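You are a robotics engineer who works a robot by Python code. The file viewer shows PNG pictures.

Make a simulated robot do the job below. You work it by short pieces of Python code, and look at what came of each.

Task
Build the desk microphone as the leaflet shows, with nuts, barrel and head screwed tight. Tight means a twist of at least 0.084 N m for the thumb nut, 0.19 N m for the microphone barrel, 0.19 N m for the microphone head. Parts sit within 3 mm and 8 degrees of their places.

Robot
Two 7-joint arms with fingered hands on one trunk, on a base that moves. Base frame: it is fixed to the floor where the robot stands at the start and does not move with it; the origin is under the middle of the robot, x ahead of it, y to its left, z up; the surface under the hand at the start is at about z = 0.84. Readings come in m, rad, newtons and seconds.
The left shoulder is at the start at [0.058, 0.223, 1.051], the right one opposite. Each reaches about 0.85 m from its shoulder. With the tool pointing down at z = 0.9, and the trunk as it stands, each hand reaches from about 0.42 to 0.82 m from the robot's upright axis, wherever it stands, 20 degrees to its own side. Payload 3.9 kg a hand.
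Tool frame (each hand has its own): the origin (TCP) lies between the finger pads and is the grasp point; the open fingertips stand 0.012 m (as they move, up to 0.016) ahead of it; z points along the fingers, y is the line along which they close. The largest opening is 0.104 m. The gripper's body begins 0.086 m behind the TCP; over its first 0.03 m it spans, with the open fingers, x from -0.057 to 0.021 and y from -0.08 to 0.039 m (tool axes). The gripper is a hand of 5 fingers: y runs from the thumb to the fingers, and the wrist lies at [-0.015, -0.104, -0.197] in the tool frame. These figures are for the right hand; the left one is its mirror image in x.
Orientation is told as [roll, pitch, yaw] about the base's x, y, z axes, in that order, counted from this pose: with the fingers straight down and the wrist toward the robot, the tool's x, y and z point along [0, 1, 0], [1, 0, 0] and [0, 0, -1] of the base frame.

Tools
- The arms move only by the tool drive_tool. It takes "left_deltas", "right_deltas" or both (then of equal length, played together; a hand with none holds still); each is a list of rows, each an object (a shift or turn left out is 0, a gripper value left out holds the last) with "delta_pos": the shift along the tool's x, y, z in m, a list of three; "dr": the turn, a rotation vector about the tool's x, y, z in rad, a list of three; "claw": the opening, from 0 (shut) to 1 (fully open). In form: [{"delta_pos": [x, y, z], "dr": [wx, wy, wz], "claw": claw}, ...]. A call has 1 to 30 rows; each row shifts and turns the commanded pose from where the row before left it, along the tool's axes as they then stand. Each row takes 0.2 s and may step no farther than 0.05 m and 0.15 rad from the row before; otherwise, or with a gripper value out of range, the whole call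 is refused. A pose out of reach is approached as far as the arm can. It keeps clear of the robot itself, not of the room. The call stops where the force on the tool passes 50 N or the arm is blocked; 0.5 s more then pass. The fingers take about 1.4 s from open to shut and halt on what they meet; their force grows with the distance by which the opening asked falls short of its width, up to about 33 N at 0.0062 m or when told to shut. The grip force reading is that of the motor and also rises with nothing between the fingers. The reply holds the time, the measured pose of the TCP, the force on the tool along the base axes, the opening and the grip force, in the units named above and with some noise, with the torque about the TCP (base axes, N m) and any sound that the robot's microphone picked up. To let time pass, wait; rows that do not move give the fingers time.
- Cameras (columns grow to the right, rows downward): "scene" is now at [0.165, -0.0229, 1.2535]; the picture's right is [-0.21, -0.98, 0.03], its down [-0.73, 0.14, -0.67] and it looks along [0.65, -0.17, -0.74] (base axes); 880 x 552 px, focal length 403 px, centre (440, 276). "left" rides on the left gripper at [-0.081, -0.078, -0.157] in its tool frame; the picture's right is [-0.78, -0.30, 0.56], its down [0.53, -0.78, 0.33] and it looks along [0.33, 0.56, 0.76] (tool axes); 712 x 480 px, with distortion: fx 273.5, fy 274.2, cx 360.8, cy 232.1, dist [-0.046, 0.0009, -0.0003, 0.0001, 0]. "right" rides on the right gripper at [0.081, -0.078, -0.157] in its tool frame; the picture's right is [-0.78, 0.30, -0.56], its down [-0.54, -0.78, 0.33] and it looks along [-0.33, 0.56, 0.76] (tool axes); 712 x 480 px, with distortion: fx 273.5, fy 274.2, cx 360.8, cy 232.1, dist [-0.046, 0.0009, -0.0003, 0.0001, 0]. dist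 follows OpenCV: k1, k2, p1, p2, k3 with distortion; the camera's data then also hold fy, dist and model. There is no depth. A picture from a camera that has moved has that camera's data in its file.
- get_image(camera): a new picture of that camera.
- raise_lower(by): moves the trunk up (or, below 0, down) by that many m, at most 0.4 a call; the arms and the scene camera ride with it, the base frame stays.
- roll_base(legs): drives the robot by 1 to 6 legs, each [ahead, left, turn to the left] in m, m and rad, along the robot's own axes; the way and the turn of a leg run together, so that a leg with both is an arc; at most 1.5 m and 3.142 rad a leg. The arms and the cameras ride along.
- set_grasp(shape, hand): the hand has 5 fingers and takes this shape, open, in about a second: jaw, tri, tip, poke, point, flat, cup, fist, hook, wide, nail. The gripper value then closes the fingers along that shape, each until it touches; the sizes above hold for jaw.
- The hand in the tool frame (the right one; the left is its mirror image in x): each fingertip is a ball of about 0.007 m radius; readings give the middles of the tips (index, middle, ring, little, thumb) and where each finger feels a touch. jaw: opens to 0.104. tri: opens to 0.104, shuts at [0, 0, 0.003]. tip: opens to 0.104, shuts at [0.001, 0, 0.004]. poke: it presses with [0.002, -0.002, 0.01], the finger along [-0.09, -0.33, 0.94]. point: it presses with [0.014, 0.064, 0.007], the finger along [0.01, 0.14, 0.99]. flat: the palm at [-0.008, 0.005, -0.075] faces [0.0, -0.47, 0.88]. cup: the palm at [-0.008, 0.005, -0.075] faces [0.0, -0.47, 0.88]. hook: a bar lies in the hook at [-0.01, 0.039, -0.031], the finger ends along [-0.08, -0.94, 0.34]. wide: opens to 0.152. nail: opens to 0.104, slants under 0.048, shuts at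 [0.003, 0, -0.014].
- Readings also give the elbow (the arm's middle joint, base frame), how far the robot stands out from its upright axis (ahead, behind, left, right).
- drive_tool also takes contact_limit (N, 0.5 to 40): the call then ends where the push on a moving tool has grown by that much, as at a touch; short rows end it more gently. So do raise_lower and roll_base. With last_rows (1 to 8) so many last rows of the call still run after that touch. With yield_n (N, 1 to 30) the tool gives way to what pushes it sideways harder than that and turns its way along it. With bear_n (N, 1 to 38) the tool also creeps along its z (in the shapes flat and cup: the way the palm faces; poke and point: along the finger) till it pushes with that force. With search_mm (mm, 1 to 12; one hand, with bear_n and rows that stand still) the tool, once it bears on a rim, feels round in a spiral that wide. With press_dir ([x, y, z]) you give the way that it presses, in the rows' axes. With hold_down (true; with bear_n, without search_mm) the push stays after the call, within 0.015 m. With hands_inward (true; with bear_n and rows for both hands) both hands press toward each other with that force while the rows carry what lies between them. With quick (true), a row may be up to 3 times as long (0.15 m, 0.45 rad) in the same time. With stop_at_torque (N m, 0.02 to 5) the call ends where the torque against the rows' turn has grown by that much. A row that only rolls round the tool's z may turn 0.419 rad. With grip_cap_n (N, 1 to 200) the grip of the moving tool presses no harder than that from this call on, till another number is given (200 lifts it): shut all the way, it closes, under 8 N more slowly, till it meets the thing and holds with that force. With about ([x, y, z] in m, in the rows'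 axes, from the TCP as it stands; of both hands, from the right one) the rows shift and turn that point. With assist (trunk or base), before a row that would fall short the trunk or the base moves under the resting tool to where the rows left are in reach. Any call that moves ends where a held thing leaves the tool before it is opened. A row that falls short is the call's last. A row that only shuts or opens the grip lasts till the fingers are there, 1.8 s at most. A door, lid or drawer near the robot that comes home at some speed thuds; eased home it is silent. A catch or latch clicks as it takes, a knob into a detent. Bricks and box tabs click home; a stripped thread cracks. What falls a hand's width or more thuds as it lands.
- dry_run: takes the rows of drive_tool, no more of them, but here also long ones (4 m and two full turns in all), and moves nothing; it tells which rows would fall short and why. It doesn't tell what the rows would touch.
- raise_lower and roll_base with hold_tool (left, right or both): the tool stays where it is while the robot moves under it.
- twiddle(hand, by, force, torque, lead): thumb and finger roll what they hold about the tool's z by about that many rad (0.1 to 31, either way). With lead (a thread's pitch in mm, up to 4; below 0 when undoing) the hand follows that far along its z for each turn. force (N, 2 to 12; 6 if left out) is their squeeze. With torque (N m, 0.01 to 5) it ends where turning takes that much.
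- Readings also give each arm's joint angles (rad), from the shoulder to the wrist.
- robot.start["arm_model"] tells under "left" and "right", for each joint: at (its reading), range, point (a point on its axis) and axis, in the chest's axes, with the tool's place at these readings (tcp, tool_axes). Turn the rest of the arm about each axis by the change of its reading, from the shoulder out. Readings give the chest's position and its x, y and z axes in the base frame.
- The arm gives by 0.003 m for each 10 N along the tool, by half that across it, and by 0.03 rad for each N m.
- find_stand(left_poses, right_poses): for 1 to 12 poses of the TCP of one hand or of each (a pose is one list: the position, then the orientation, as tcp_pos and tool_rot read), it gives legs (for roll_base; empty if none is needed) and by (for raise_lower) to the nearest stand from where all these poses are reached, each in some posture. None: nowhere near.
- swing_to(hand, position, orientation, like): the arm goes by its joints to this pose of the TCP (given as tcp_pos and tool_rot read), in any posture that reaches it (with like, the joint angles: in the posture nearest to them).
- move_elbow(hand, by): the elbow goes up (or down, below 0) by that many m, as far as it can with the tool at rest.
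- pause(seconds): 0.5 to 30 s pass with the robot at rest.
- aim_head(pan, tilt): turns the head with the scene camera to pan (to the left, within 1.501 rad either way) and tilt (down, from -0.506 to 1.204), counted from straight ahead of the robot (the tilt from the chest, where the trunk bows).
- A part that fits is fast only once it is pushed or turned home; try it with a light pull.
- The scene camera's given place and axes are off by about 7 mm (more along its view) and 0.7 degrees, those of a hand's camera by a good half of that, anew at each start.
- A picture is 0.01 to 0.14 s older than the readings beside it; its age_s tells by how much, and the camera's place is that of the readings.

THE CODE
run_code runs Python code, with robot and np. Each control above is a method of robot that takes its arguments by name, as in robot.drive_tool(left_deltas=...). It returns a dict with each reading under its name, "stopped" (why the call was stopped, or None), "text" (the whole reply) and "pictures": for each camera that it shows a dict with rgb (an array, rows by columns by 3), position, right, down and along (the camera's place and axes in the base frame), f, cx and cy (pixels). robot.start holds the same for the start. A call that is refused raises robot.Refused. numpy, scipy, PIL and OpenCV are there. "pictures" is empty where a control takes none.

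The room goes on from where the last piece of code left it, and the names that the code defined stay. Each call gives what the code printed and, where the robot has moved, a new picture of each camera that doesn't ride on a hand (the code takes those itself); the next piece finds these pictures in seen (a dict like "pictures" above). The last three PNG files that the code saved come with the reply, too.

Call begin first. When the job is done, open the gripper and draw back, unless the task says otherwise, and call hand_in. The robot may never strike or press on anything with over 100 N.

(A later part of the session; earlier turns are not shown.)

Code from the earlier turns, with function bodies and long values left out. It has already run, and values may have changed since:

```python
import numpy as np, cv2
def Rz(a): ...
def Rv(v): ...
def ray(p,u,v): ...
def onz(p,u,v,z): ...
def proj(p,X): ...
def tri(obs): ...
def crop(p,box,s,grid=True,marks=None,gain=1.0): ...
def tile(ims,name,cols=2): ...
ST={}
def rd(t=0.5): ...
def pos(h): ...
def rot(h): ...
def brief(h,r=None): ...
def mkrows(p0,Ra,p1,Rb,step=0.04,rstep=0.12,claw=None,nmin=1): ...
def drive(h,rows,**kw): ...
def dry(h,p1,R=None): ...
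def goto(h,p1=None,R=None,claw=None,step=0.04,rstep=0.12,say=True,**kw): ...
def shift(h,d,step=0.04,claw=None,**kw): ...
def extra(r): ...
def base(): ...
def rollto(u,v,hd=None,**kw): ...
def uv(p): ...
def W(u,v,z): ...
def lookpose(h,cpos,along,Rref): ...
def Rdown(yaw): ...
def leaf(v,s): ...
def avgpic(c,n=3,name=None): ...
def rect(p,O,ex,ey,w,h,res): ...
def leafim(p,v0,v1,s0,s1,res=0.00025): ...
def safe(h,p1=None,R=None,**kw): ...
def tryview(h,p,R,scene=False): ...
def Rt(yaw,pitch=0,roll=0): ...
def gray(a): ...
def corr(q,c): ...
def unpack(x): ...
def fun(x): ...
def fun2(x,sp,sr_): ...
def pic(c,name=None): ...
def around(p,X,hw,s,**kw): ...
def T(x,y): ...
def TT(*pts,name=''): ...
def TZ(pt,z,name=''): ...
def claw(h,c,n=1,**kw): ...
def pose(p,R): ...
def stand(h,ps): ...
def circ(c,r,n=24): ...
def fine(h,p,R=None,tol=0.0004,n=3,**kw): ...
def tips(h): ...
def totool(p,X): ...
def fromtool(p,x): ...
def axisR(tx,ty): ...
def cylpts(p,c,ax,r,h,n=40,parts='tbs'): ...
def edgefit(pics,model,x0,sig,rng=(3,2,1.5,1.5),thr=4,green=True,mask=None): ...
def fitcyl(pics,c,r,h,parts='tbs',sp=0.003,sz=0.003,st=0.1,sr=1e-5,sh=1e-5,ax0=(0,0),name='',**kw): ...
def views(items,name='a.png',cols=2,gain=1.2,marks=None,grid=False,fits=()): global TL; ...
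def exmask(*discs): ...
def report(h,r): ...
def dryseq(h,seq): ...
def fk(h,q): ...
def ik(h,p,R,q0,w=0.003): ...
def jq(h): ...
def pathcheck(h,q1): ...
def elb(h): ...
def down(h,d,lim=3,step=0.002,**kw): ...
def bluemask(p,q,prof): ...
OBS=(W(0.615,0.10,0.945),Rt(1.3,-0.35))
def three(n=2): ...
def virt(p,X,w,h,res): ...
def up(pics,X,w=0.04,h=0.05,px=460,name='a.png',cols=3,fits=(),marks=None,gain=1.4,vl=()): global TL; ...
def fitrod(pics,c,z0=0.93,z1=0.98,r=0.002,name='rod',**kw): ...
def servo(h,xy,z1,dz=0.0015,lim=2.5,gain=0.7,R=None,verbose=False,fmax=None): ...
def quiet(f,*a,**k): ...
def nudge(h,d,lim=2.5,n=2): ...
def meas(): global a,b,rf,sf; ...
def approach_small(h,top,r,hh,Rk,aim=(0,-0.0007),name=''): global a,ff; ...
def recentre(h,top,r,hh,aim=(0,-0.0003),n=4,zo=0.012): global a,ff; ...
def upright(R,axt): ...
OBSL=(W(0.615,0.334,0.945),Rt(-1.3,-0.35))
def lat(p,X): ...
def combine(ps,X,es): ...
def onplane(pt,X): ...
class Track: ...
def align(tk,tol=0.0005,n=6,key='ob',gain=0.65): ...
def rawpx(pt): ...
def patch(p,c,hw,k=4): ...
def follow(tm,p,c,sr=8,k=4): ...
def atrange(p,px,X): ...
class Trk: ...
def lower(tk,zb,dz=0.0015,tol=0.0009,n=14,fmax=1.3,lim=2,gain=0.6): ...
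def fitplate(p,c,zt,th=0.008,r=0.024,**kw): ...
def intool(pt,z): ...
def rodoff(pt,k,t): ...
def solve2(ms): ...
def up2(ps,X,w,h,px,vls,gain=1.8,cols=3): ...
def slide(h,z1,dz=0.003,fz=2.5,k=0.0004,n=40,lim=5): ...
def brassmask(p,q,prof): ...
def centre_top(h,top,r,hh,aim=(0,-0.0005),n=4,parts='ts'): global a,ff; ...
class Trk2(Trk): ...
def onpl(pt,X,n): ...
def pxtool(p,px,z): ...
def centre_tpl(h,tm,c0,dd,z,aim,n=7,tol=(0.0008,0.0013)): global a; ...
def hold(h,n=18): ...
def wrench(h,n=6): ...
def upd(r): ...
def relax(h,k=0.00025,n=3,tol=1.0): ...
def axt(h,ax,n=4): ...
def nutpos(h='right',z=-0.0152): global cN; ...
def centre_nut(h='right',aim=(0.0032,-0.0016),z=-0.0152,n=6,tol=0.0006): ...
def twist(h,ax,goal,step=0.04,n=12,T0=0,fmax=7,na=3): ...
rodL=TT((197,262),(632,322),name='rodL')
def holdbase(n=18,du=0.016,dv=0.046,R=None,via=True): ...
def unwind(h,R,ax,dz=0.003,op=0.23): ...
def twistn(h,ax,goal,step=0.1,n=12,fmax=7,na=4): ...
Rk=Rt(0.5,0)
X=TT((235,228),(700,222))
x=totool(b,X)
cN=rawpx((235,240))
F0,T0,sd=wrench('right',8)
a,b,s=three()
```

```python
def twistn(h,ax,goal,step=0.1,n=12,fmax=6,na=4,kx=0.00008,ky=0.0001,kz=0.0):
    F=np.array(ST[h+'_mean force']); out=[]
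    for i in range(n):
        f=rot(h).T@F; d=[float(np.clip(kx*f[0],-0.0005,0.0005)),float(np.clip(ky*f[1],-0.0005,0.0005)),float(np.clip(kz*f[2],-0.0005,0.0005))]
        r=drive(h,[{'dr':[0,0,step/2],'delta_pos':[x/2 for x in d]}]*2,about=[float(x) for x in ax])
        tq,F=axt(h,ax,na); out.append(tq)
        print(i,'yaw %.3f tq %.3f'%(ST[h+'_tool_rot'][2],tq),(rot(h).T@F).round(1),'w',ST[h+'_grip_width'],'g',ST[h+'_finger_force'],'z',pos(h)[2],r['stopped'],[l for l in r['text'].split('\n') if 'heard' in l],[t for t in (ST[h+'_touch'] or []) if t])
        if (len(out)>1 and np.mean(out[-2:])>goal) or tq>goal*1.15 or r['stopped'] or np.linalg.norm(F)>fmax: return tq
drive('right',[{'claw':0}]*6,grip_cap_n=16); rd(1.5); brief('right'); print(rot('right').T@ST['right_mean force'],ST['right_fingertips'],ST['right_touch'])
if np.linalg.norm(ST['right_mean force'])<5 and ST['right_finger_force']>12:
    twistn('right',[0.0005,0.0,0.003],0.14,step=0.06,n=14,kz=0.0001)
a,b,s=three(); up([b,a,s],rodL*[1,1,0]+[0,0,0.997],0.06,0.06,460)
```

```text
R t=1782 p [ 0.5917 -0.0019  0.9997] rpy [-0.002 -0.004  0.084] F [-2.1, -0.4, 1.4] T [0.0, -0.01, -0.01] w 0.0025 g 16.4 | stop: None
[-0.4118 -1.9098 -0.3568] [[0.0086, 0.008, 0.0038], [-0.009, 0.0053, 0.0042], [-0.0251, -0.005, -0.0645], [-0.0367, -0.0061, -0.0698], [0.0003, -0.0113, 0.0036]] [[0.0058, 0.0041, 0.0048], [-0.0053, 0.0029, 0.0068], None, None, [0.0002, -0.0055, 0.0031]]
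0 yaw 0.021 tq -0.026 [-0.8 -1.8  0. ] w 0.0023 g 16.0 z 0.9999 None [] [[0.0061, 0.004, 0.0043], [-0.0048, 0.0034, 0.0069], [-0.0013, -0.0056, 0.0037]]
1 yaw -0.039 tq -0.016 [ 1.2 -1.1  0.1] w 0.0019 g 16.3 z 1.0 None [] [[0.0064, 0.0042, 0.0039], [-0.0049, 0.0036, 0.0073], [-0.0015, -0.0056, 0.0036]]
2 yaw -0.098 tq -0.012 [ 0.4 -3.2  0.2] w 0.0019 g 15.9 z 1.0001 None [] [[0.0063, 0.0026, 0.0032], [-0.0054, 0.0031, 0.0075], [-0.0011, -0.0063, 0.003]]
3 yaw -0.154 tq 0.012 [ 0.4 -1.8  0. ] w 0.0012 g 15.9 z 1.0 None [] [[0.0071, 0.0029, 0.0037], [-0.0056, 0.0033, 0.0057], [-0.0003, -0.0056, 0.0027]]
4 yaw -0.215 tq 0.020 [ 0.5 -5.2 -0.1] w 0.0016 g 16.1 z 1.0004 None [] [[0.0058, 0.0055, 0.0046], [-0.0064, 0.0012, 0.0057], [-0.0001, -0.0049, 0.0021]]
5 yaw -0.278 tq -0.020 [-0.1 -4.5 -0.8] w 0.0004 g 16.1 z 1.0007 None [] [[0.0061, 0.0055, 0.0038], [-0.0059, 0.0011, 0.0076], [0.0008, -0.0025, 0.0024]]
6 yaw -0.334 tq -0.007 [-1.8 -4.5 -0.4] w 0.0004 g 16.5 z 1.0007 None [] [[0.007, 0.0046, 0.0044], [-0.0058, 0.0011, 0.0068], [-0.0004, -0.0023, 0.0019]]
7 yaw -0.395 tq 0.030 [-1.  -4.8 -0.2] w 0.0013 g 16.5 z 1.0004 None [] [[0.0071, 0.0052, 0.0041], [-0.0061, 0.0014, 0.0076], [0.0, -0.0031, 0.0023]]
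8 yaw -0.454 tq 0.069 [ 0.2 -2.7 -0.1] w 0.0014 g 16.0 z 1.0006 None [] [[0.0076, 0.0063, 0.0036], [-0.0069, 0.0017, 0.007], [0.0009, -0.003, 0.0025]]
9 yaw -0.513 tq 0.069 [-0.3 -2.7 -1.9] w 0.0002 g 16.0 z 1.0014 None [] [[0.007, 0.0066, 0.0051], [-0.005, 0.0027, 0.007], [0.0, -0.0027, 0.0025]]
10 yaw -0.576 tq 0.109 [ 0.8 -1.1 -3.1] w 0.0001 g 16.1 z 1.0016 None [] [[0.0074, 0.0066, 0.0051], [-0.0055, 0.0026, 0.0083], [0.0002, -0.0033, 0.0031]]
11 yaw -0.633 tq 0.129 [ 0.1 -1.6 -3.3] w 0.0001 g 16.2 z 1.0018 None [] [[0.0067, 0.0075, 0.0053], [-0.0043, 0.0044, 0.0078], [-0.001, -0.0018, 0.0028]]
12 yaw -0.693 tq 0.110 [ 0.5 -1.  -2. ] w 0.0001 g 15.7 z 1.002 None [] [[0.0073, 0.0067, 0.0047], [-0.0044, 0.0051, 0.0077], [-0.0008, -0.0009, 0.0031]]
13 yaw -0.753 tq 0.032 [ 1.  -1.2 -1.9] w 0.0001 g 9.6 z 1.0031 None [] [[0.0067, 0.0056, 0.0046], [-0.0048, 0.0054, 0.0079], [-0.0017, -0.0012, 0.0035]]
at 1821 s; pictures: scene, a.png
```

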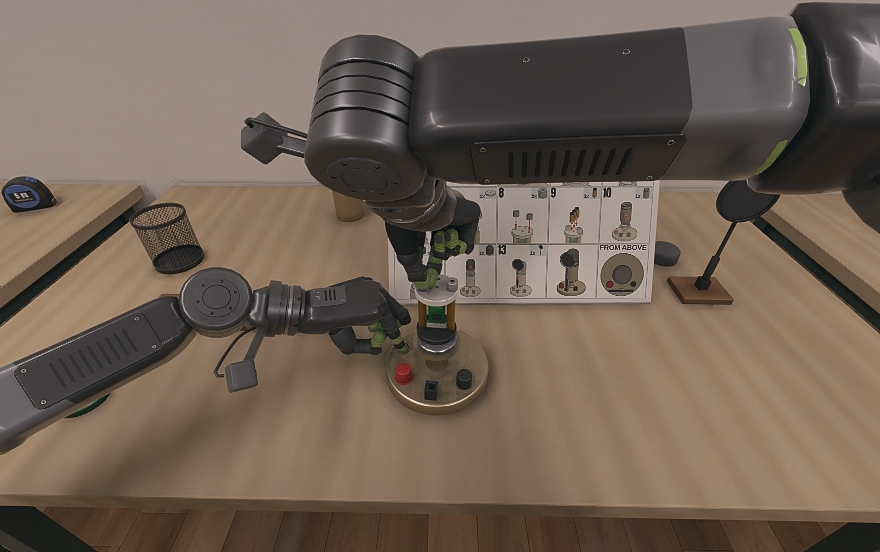

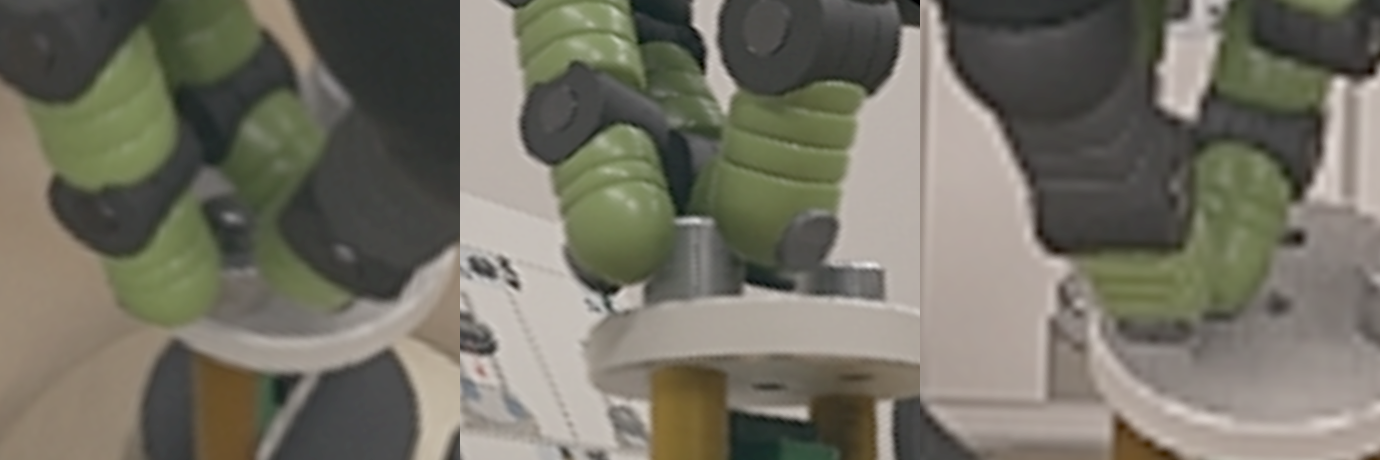

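```python
claw('right',0.25); rd(); print(ST['right_mean force'])
shift('right',[0,0,0.04],step=0.008)
goto('right',W(0.50,0.05,1.05),Rt(0.3,0),say=False)
shift('left',[0,0,0.035],step=0.004); rd(); brief('left')
goto('left',pos('left')+W(0.0,0.04,0.04),say=False)
safe('left',OBSL[0]+W(-0.008,0.004,0),OBSL[1])
a,b,s=three(); up([a,s],W(0.54,0.2207,0.96),0.09,0.13,600,vl=[W(0.54,0.2207,0.96)])
```

```text
[-0.27, 0.46, 0.11]
R t=1826 p [ 0.4763 -0.1614  1.0516] rpy [-0.001 -0.007 -0.126] F [-0.1, 0.2, 0.1] T [0.0, -0.02, 0.0] w 0.0272 g 0.1 | stop: None
  off by 0.0045 m 0.011 rad
L t=1829 p [0.6225 0.0193 0.8865] rpy [-0.001 -0.547 -1.726] F [-1.0, -0.5, -0.8] T [0.01, -0.03, -0.01] w 0.0001 g 0.0 | stop: None
L t=1831 p [0.6909 0.061  0.9474] rpy [-0.002 -0.343 -1.716] F [0.1, -0.4, -0.4] T [0.02, 0.01, -0.02] w 0.0001 g 0.1 | stop: None
at 1831 s; pictures: scene, a.png
```

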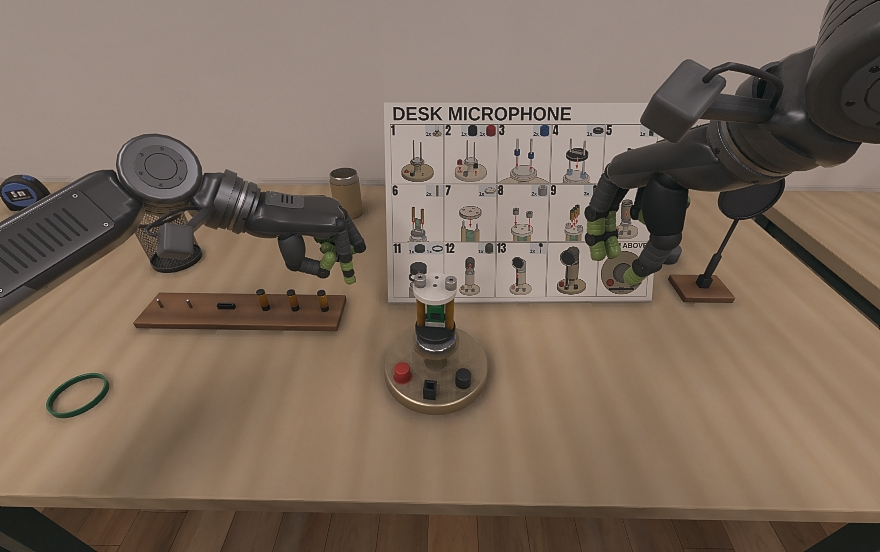

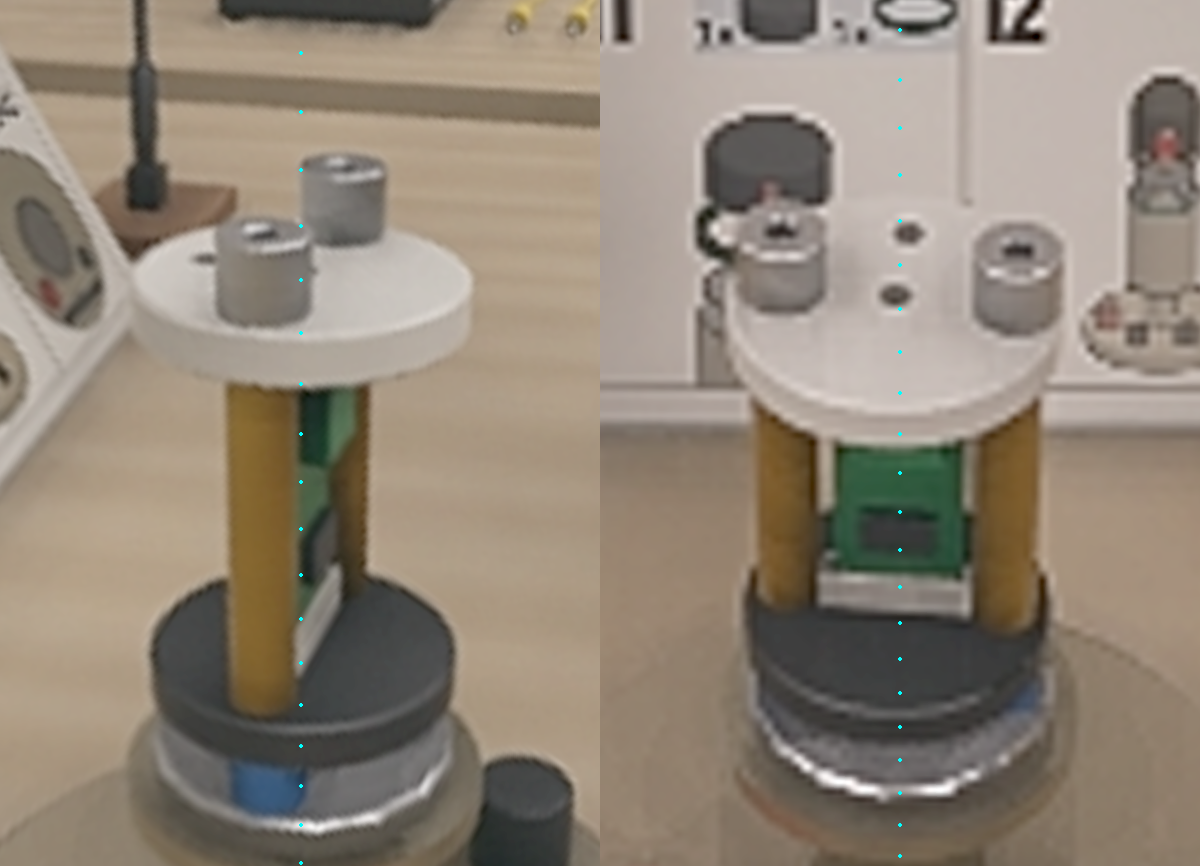

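```python
upd(robot.set_grasp(shape='fist',hand='right'))
safe('right',W(0.55,0,1.05),Rt(1.0,-0.25),say=False)
safe('right',OBS[0]+W(-0.004,0.0,0.01),OBS[1]); elb('right')
cap=[W(0.646,0.391,0.8855),W(0.647,0.4357,0.8855),W(0.647,0.4805,0.8855)]
Rc=Rt(-1.2,0)
print(dryseq('left',[(cap[0]+[0,0,0.07],Rc),(cap[0],Rc)]))
safe('left',cap[0]+[0,0,0.07],Rc)
upd(robot.set_grasp(shape='tip',hand='left')); claw('left',0.26,grip_cap_n=6)
goto('left',cap[0]+[0,0,0.03],Rc,step=0.01)
a,b,s=three(); up([a,b,s],cap[0]+[0,0,-0.012],0.06,0.075,460)
```

```text
R t=1837 p [ 0.6011 -0.1552  0.9544] rpy [ 0.008 -0.35   0.884] F [1.2, -0.2, -0.5] T [0.02, 0.01, 0.01] w 0.0003 g 0.0 | stop: None
elbow [ 0.3315 -0.2256  1.0547] [ 1.717  0.794 -1.382  1.443  2.201 -0.974 -0.806]
every row is in reach
L t=1838 p [0.75   0.0955 0.954 ] rpy [-0.004  0.004 -1.618] F [1.2, -0.6, -0.7] T [-0.01, -0.01, 0.02] w 0.0001 g 0.1 | stop: None
L t=1842 p [0.7485 0.0938 0.9178] rpy [ 0.     0.001 -1.618] F [0.1, 0.3, 0.9] T [-0.03, 0.05, -0.01] w 0.0267 g 0.0 | stop: None
at 1842 s; pictures: scene, a.png
```

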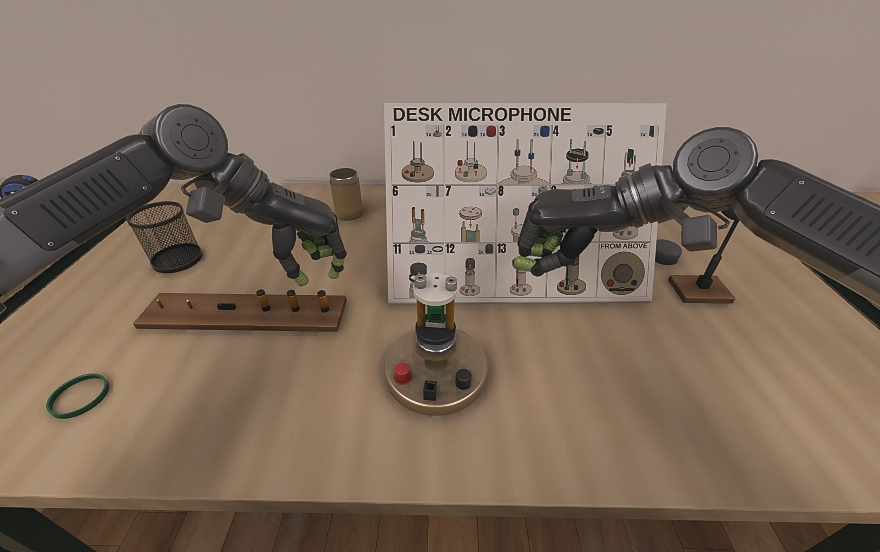

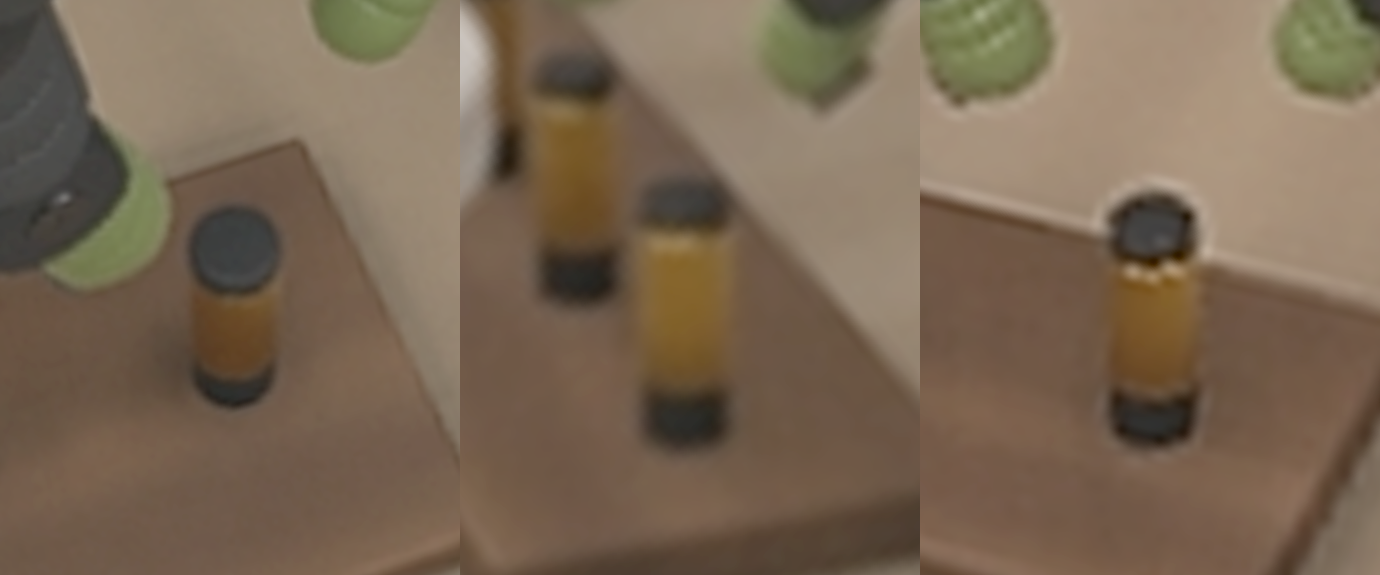

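```python
X=TT((235,243),(684,195),(1153,225),name='cap'); print(totool(a,X))
c0_=TZ((235,243),0.8855); print(totool(a,c0_))
top=c0_
goto('left',np.r_[(top-Rc@np.array([-0.0007,-0.0005,0]))[:2],0.893],Rc,step=0.008,contact_limit=2)
top=centre_top('left',top,0.006,0.024,aim=(-0.0007,-0.0005))
a,b,s=three(); up([a,b,s],cap[0]+[0,0,-0.008],0.05,0.06,460)
```

```text
cap [0.6447 0.3906 0.8863] [0.0003, 0.0008, 0.001]
[-0.0008 -0.0014  0.0315]
 [0.6453 0.3907 0.8855]
[-0.0002 -0.0012  0.0323]
L t=1844 p [0.7485 0.0948 0.8916] rpy [ 0.    -0.001 -1.618] F [0.0, -0.2, -0.5] T [0.0, 0.0, 0.0] w 0.0267 g 0.0 | stop: None
 in tool [-1.   1.   6.1] r 0.0059
 in tool [-1.4 -2.2  5.8] r 0.0059
 in tool [-0.9 -1.8  5.9] r 0.0058
 in tool [-1.6 -0.1  4.8] r 0.0060
at 1848 s; pictures: scene, a.png
```

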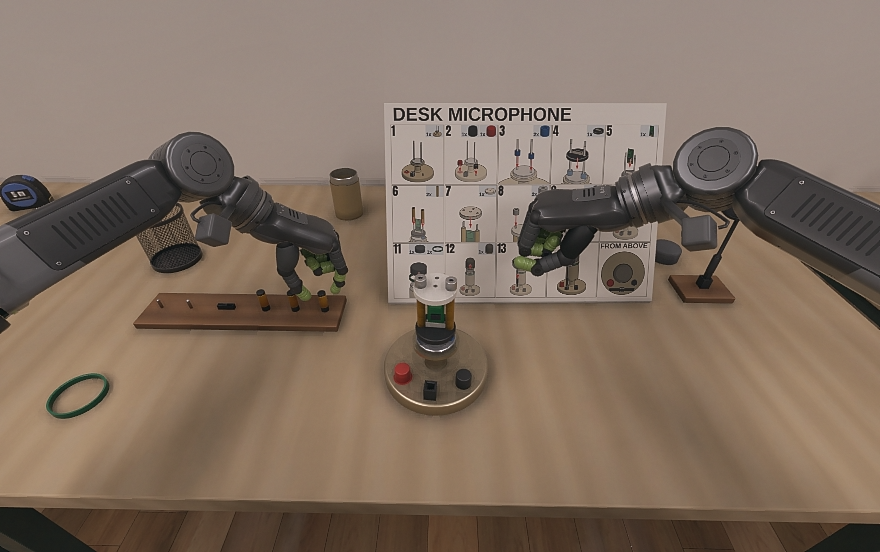

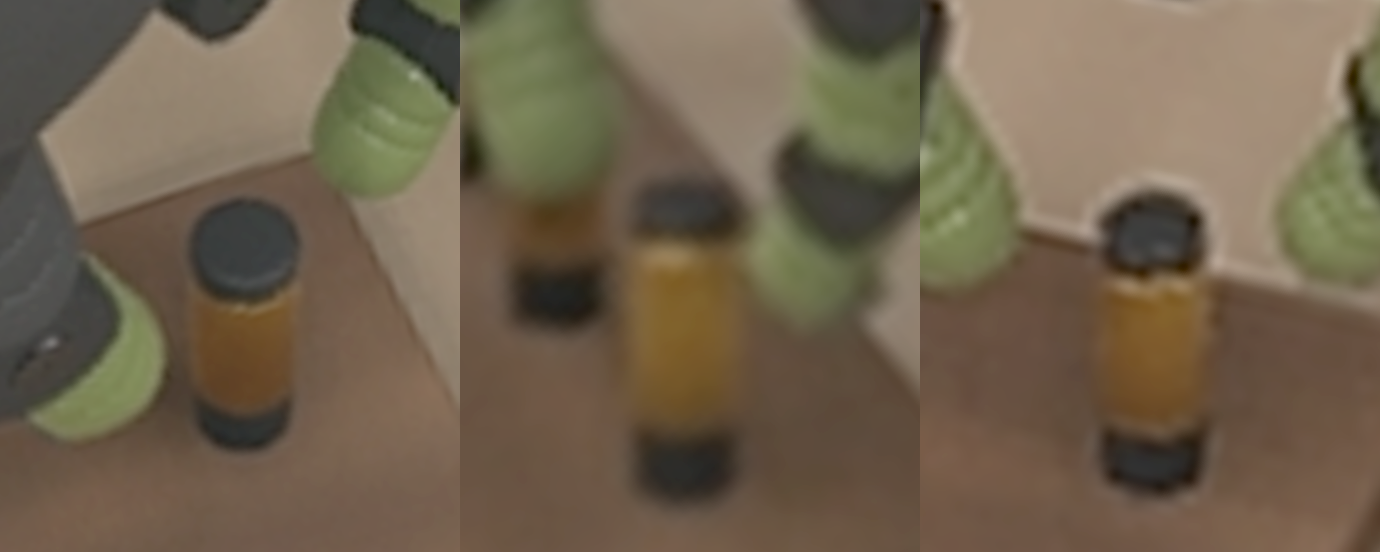

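```python
goto('left',np.r_[pos('left')[:2],0.8840],Rc,step=0.003,contact_limit=2)
top=centre_top('left',top,0.006,0.024,aim=(-0.0005,-0.001))
claw('left',0,grip_cap_n=6); rd(1); brief('left'); print(rot('left').T@ST['left_mean force'],ST['left_fingertips'][::4],ST['left_touch'])
a,b,s=three(); up([a,b,s],cap[0]+[0,0,-0.008],0.05,0.06,460)
```

```text
L t=1849 p [0.7477 0.096  0.8862] rpy [ 0.     0.001 -1.618] F [-0.2, 0.0, -0.5] T [-0.06, 0.0, 0.02] w 0.0267 g 0.1 | stop: None
Traceback (most recent call last):
  File "code204", line 2, in <module>
    top=centre_top('left',top,0.006,0.024,aim=(-0.0005,-0.001))
  File "code98", line 8, in centre_top
    ff=quiet(fitcyl,[a],np.r_[ff['top'][:2],top[2]],r,hh,sr=0.0001,sz=0.0001,sh=1e-5,st=1e-4,parts=parts,rng=(3,2,1.5)); t=totool(a,ff['top']); print(' in tool',(t*1000).round(1),'r %.4f'%ff['r'])
                              ~~~~~~~~~^^^^
TypeError: 'NoneType' object is not subscriptable
at 1849 s; pictures: scene
```

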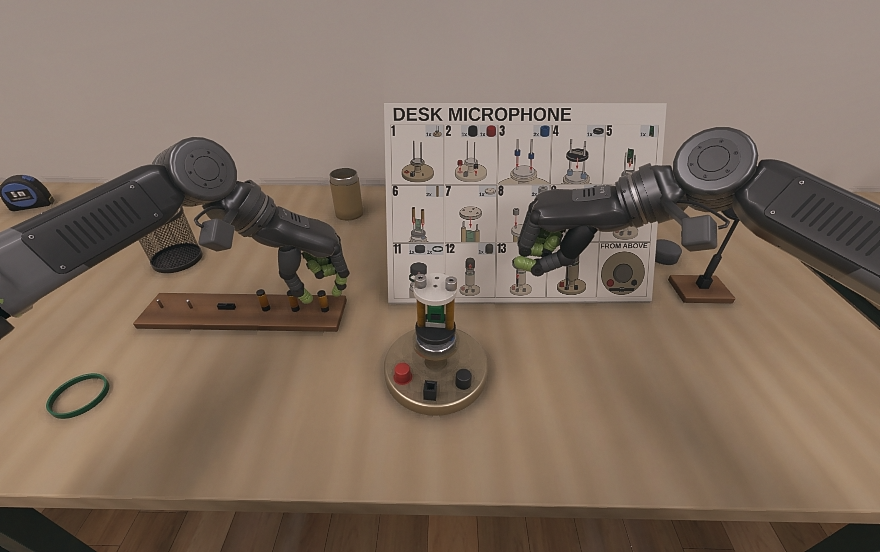

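```python
top=c0_
nudge('left',[0,0,0.8842-pos('left')[2]],lim=2)
centre_top('left',top,0.006,0.024,aim=(-0.0005,-0.001))
claw('left',0,grip_cap_n=6); rd(1); brief('left'); print(rot('left').T@ST['left_mean force'],ST['left_fingertips'][::4],ST['left_touch'])
a,b,s=three(); up([a,b,s],cap[0]+[0,0,-0.008],0.05,0.06,460)
```

```text
in tool [-0.  -0.8 -1.7] r 0.0061
L t=1853 p [0.7471 0.0943 0.8837] rpy [ 0.    -0.001 -1.618] F [-1.1, -0.8, 0.6] T [-0.02, -0.03, 0.01] w 0.0067 g 6.6 | stop: None
[-0.2723  0.5935  0.0306] [[-0.002, 0.0092, 0.0041], [-0.0004, -0.0134, 0.0033]] [[-0.0003, 0.0054, 0.0046], None, None, None, [-0.0003, -0.0064, 0.0028]]
at 1853 s; pictures: scene, a.png
```

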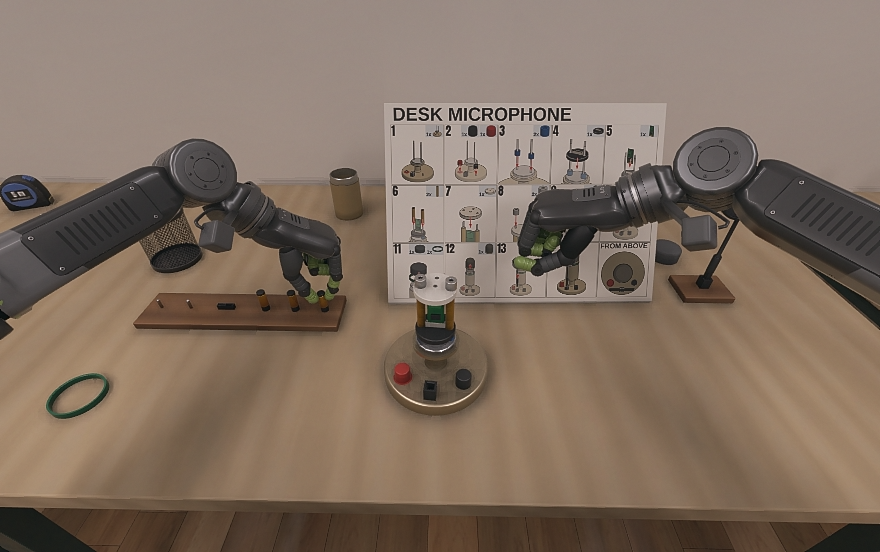

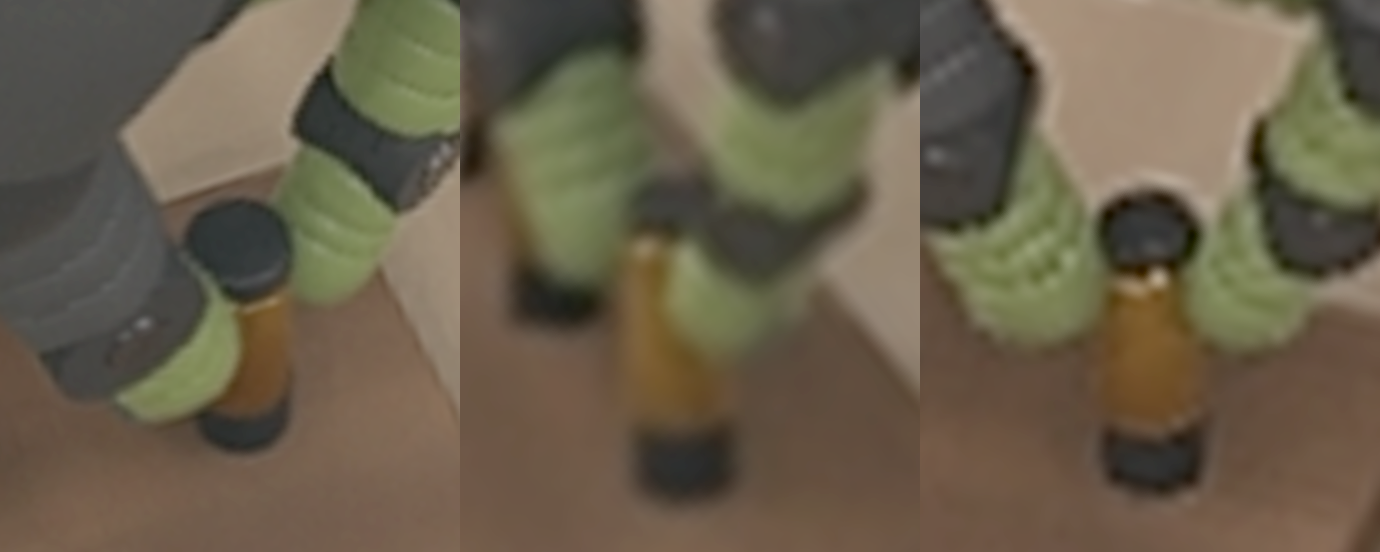

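```python
r=shift('left',[0,0,0.014],step=0.002,contact_limit=5); report('left',r)
r=shift('left',[0,0,0.02],step=0.005); rd(); print(ST['left_touch'])
a,b,s=three(); up([a,b,s],pos('left')+[0,0,-0.015],0.05,0.06,460)
```

```text
None []
at [0.6452 0.391  0.8997] rpy [ 0.     0.001 -1.618] F [-0.5  0.3 -0.3] w 0.0068 g 6.3
[[0.0, 0.0054, 0.0043], None, None, None, [0.0, -0.0075, 0.003]]
at 1857 s; pictures: scene, a.png
```

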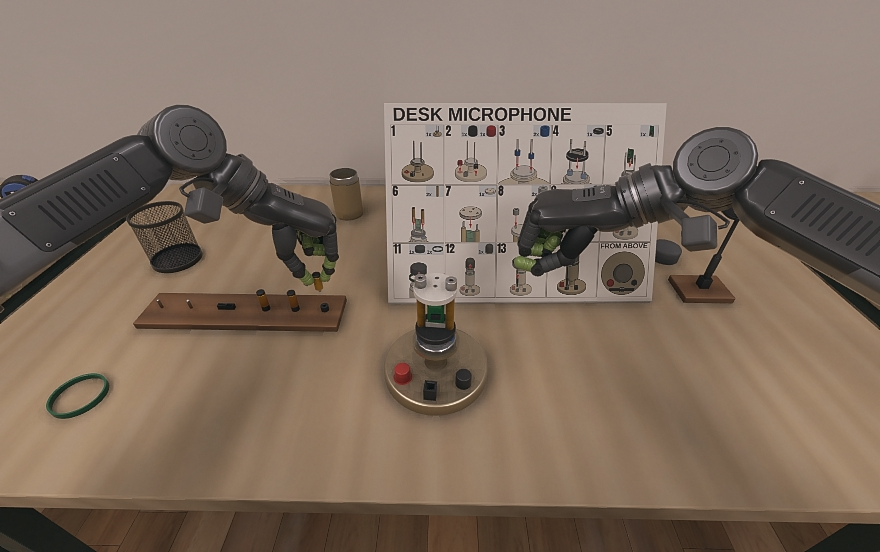

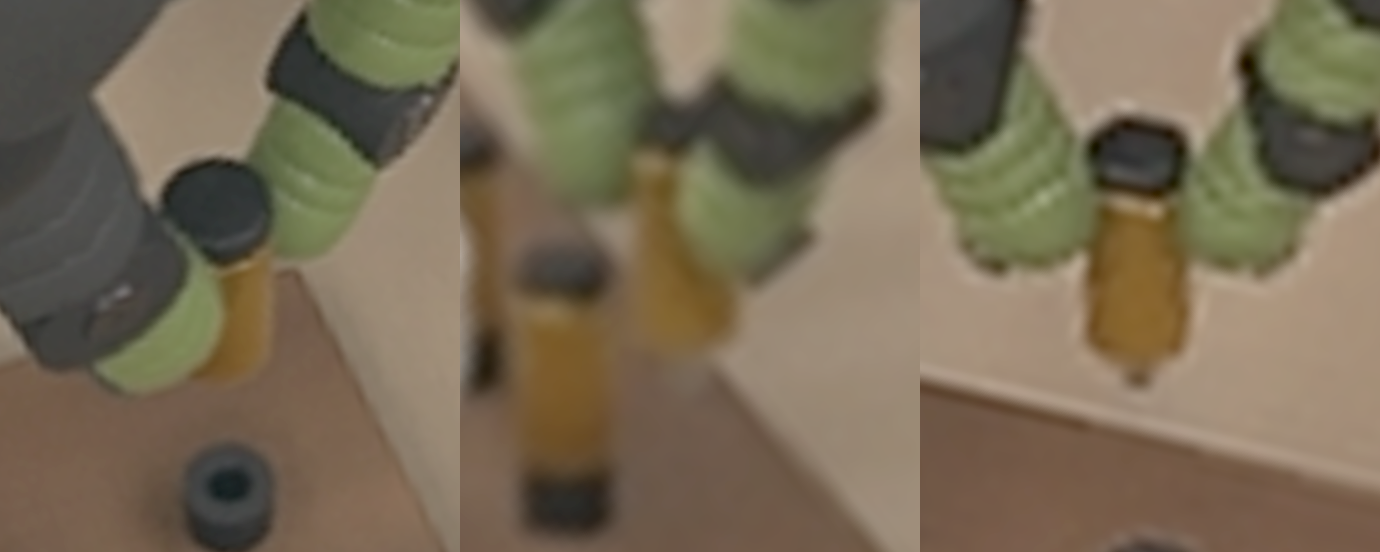

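```python
goto('left',np.r_[pos('left')[:2],1.05],Rc,step=0.02,say=False)
Rk=Rt(-1.68,0)
hb=W(0.5545,0.219,0.9875)
goto('left',np.r_[hb[:2],1.05],Rk,step=0.02)
goto('left',np.r_[hb[:2],1.032],Rk,step=0.005,contact_limit=2)
a,b,s=three(); up([a,b,s],hb+[0,0,0.018],0.06,0.08,460); elb('left')
```

```text
L t=1862 p [ 0.5959 -0.0249  1.0491] rpy [ 0.003 -0.006 -2.094] F [0.3, -1.0, 1.2] T [0.01, -0.02, -0.01] w 0.0053 g 5.7 | stop: None
L t=1864 p [ 0.5969 -0.025   1.033 ] rpy [-0.001  0.006 -2.105] F [0.2, -0.5, 0.3] T [-0.01, 0.02, -0.01] w 0.0053 g 6.2 | stop: None
elbow [0.3926 0.5337 1.1236] [ 1.958  0.347 -1.33   1.227  2.098 -1.454 -0.717]
at 1864 s; pictures: scene, a.png
```

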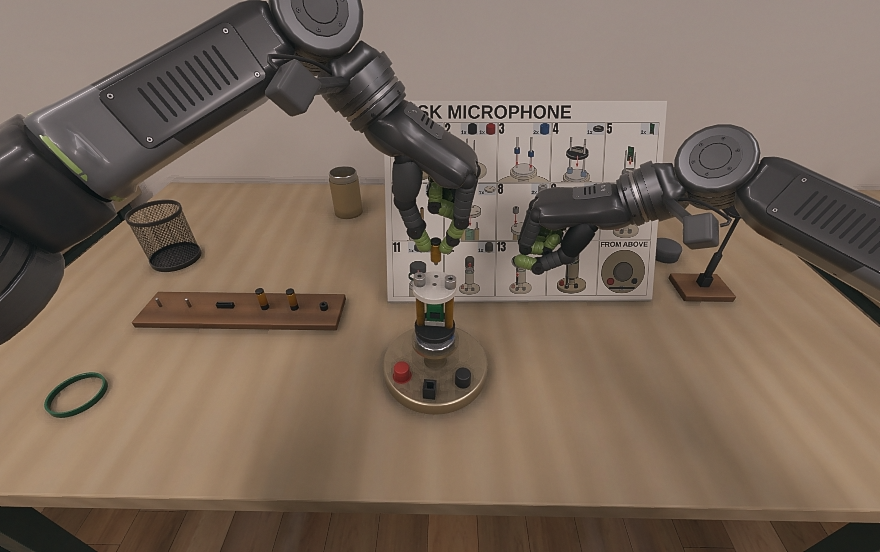

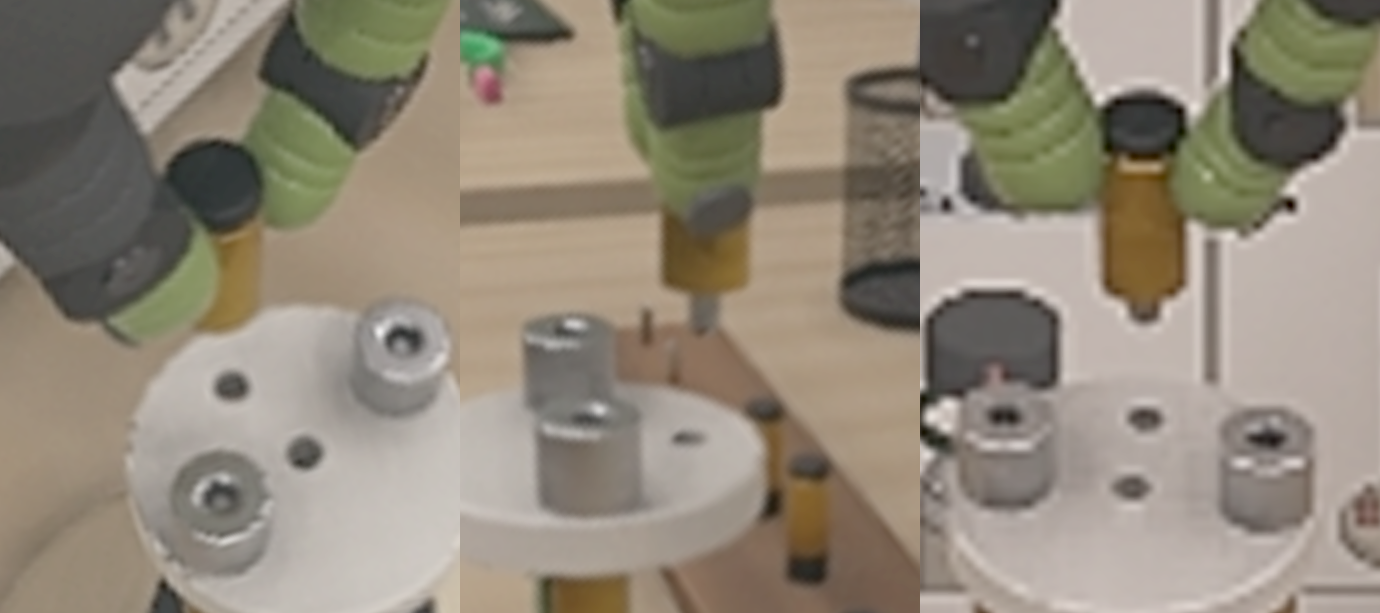

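```python
hb=TT((232,385),(688,438),(1145,419),name='back'); hc=TT((305,453),(1131,487),name='centre')
nL=TT((220,497),(569,328),(1004,416),name='nutL'); nR=TT((403,342),(590,414),(1267,438),name='nutR')
pin=TT((704,330),(1145,316),name='pin'); print(totool(a,pin))
tk=Trk2('left',[(s,rawpx((1145,280)),5,rawpx((1145,314))),(b,rawpx((705,280)),8,rawpx((704,330)))],hb)
tk.settargets([(s,rawpx((1138,470)),8,rawpx((1145,419))),(b,rawpx((690,480)),10,rawpx((688,438)))])
tk.meas(); lower(tk,0.9925,dz=0.002,tol=0.0025,n=12,fmax=1.2); align(tk,0.0005,5); tk.show(hb+[0,0,0.006])
```

```text
back [0.5541 0.2196 0.987 ] [0.0004, 0.0002, 0.0002]
centre [0.5392 0.2216 0.9875] [0.0003, 0.0003]
nutL [0.5413 0.2378 0.9975] [0.0007, 0.0006, 0.0001]
nutR [0.5372 0.2042 0.9975] [0.0009, 0.0008, 0.0002]
pin [0.5567 0.2197 1.0022] [0.0002, 0.0002]
[ 0.001  -0.0002  0.0309]
off [2.2 0. ] zb 1.0022 [1.0, 1.0] tcp [ 555.7  219.5 1033. ] F [0.4 0.1 0.1] w 0.0053
off [0.3 1.4] zb 0.9996 [0.98, 0.88] tcp [ 553.6  220.6 1028.4] F [-0.1 -0.1 -0.1] w 0.0053
off [-0.6 -0.9] zb 0.9961 [0.99, 0.85] tcp [ 554.4  219.2 1026.8] F [-0.2 -0.3 -0. ] w 0.0053
off [-0.6 -0.7] zb 0.9949 [0.98, 0.86] tcp [ 554.2  219.5 1025.6] F [-0.1  0.1 -0. ] w 0.0053
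off [-0.4 -0.5] zb 0.9938 [0.95, 0.77] tcp [ 553.8  218.3 1022.8] F [0.1 0.  0. ] w 0.0053
  target match 0.8
off [ 1. -0.] zb 0.9910 [0.93, 0.74] tcp [ 553.7  219.  1019.8] F [ 0.1 -0.3 -0.5] w 0.0053
end None
  target match 0.75
off [-0.   0.1] zb 0.9908 [0.91, 0.77] tcp [ 553.9  219.1 1021.3] F [ 0.2 -0.2 -0.2] w 0.0053
at 1871 s; pictures: scene, a.png
```

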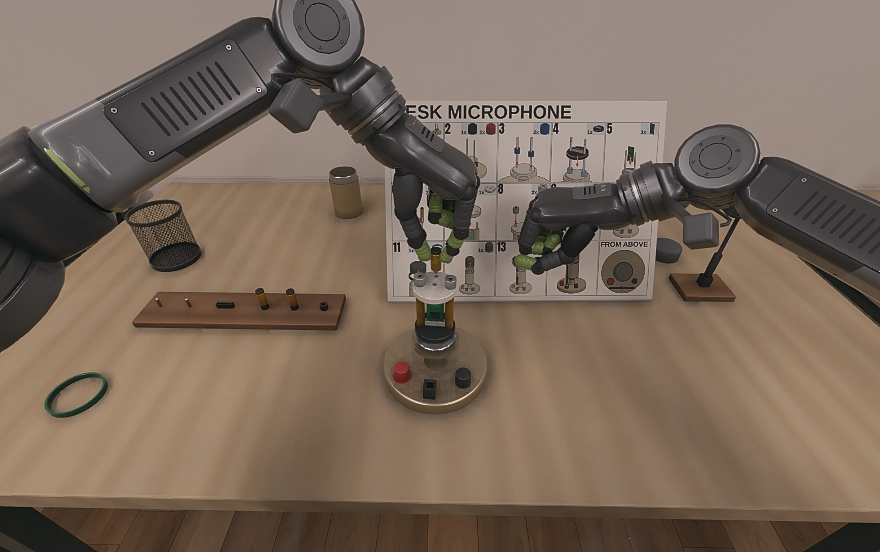

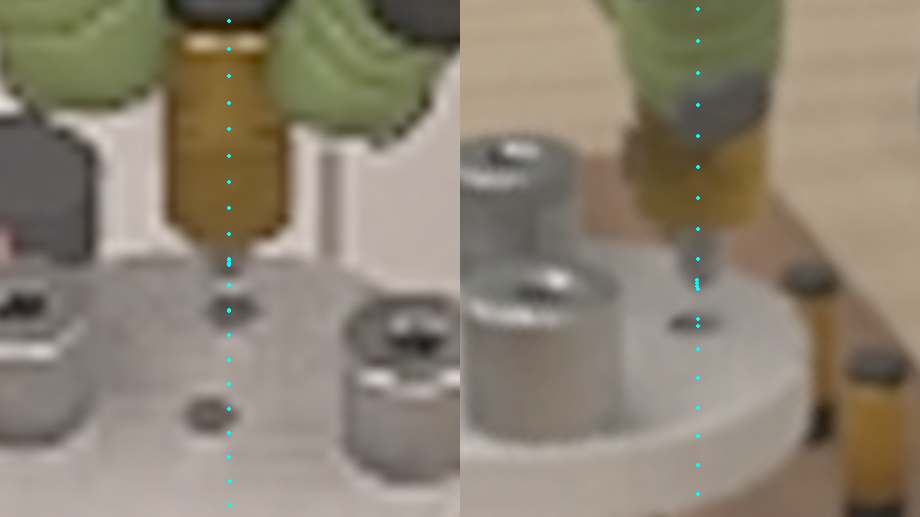

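```python
def sink(tk,n=10,dz=0.001,fmax=1.0,g=0.4,zfree=None):
    for i in range(n):
        d=np.array([0,0,-dz])
        if zfree is not None and tk.zb>zfree and np.linalg.norm(tk.ob)>0.0005: d=d*0.5-g*tk.ob
        st=nudge(tk.h,d,lim=1.8); tk.meas()
        if st or ST[tk.h+'_mean force'][2]>fmax: print(st); break
sink(tk,10,zfree=0.9878); tk.show(hb+[0,0,0.006])
```

```text
target match 0.79
  target match 0.57
off [-0.1  0. ] zb 0.9888 [0.9, 0.83] tcp [ 553.2  219.7 1019.1] F [ 0.1  0.2 -0.3] w 0.0053
  target match 0.77
  target match 0.52
off [-0.3  0. ] zb 0.9885 [0.9, 0.86] tcp [ 553.9  220.4 1018.8] F [-0.2 -0.1 -0.2] w 0.0053
  target match 0.75
  target match 0.45
off [-0.3  0.3] zb 0.9875 [0.88, 0.88] tcp [ 553.   219.  1018.6] F [ 0.3  0.4 -0.2] w 0.0053
  target match 0.74
  target match 0.4
off [-0.6  0.1] zb 0.9873 [0.84, 0.87] tcp [ 553.8  219.4 1016.9] F [-0.1 -0.1 -0.2] w 0.0053
  target match 0.68
  target match 0.39
off [-0.4  0.3] zb 0.9867 [0.85, 0.83] tcp [ 554.   218.3 1015.5] F [0.2 0.1 0.4] w 0.0053
  target match 0.62
  target match 0.32
off [-0.4 -0.1] zb 0.9858 [0.84, 0.66] tcp [ 552.7  219.2 1015.5] F [-0.1 -0.3  0.3] w 0.0039
  target match 0.56
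  target match 0.29
off [ 0.1 -0.2] zb 0.9804 [0.78, 0.64] tcp [ 553.4  220.5 1014.7] F [-0.5 -0.8  0.2] w 0.0039
  target match 0.53
  target match 0.27
off [-0.  -0.4] zb 0.9802 [0.71, 0.66] tcp [ 554.4  219.3 1012.4] F [ 0.1 -1.   0.5] w 0.0049
  target match 0.5
  target match 0.31
off [-0.5  0.3] zb 0.9804 [0.73, 0.68] tcp [ 553.2  220.9 1011.1] F [ 0.1 -1.  -0.1] w 0.0054
  target match 0.44
  target match 0.27
off [-0.6  0.5] zb 0.9796 [0.75, 0.71] tcp [ 554.   219.4 1010.3] F [ 0.2 -0.9  0.3] w 0.0054
at 1885 s; pictures: scene, a.png
```

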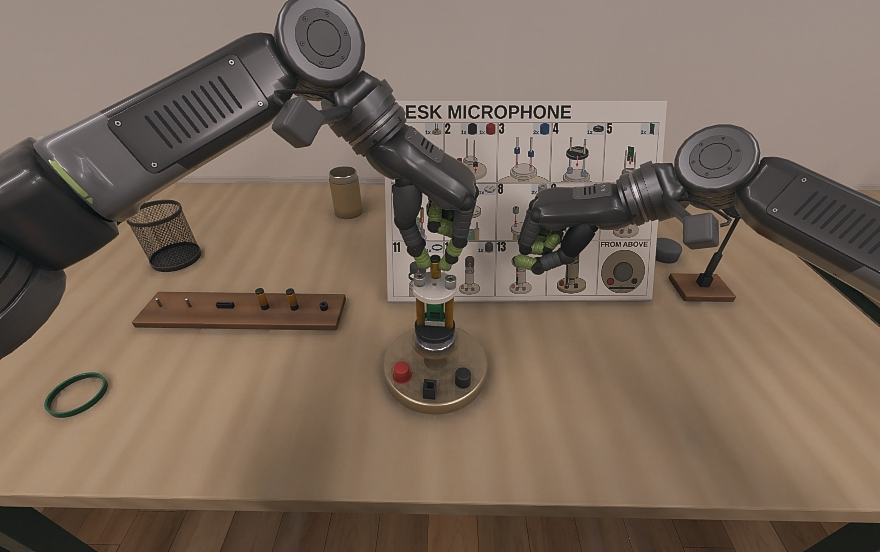

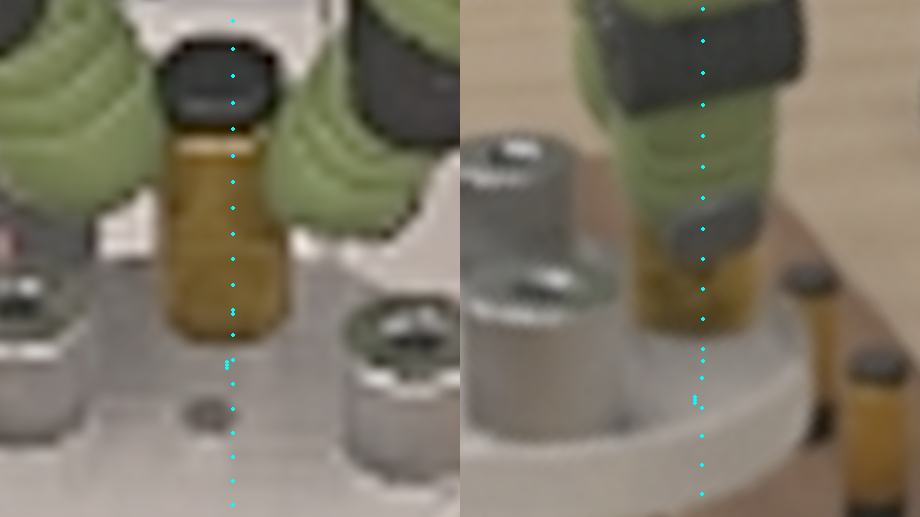

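```python
shift('left',rot('left')@(rot('left').T@np.array(ST['left_mean force'])*[0.0004,0.0004,0]))
r=drive('left',[{}]*8,bear_n=6); report('left',r); print(ST['left_touch'])
a,b,s=three(); up([a,b,s],hb+[0,0,0.012],0.05,0.06,460,vl=[hb])
```

```text
None ['heard: snap']
at [0.5536 0.2193 1.0091] rpy [ 0.002  0.001 -2.104] F [ 0.2 -0.5  5.6] w 0.0055 g 6.3
[[0.0004, 0.0048, 0.0043], None, None, None, [0.0003, -0.0074, 0.0028]]
at 1887 s; pictures: scene, a.png
```

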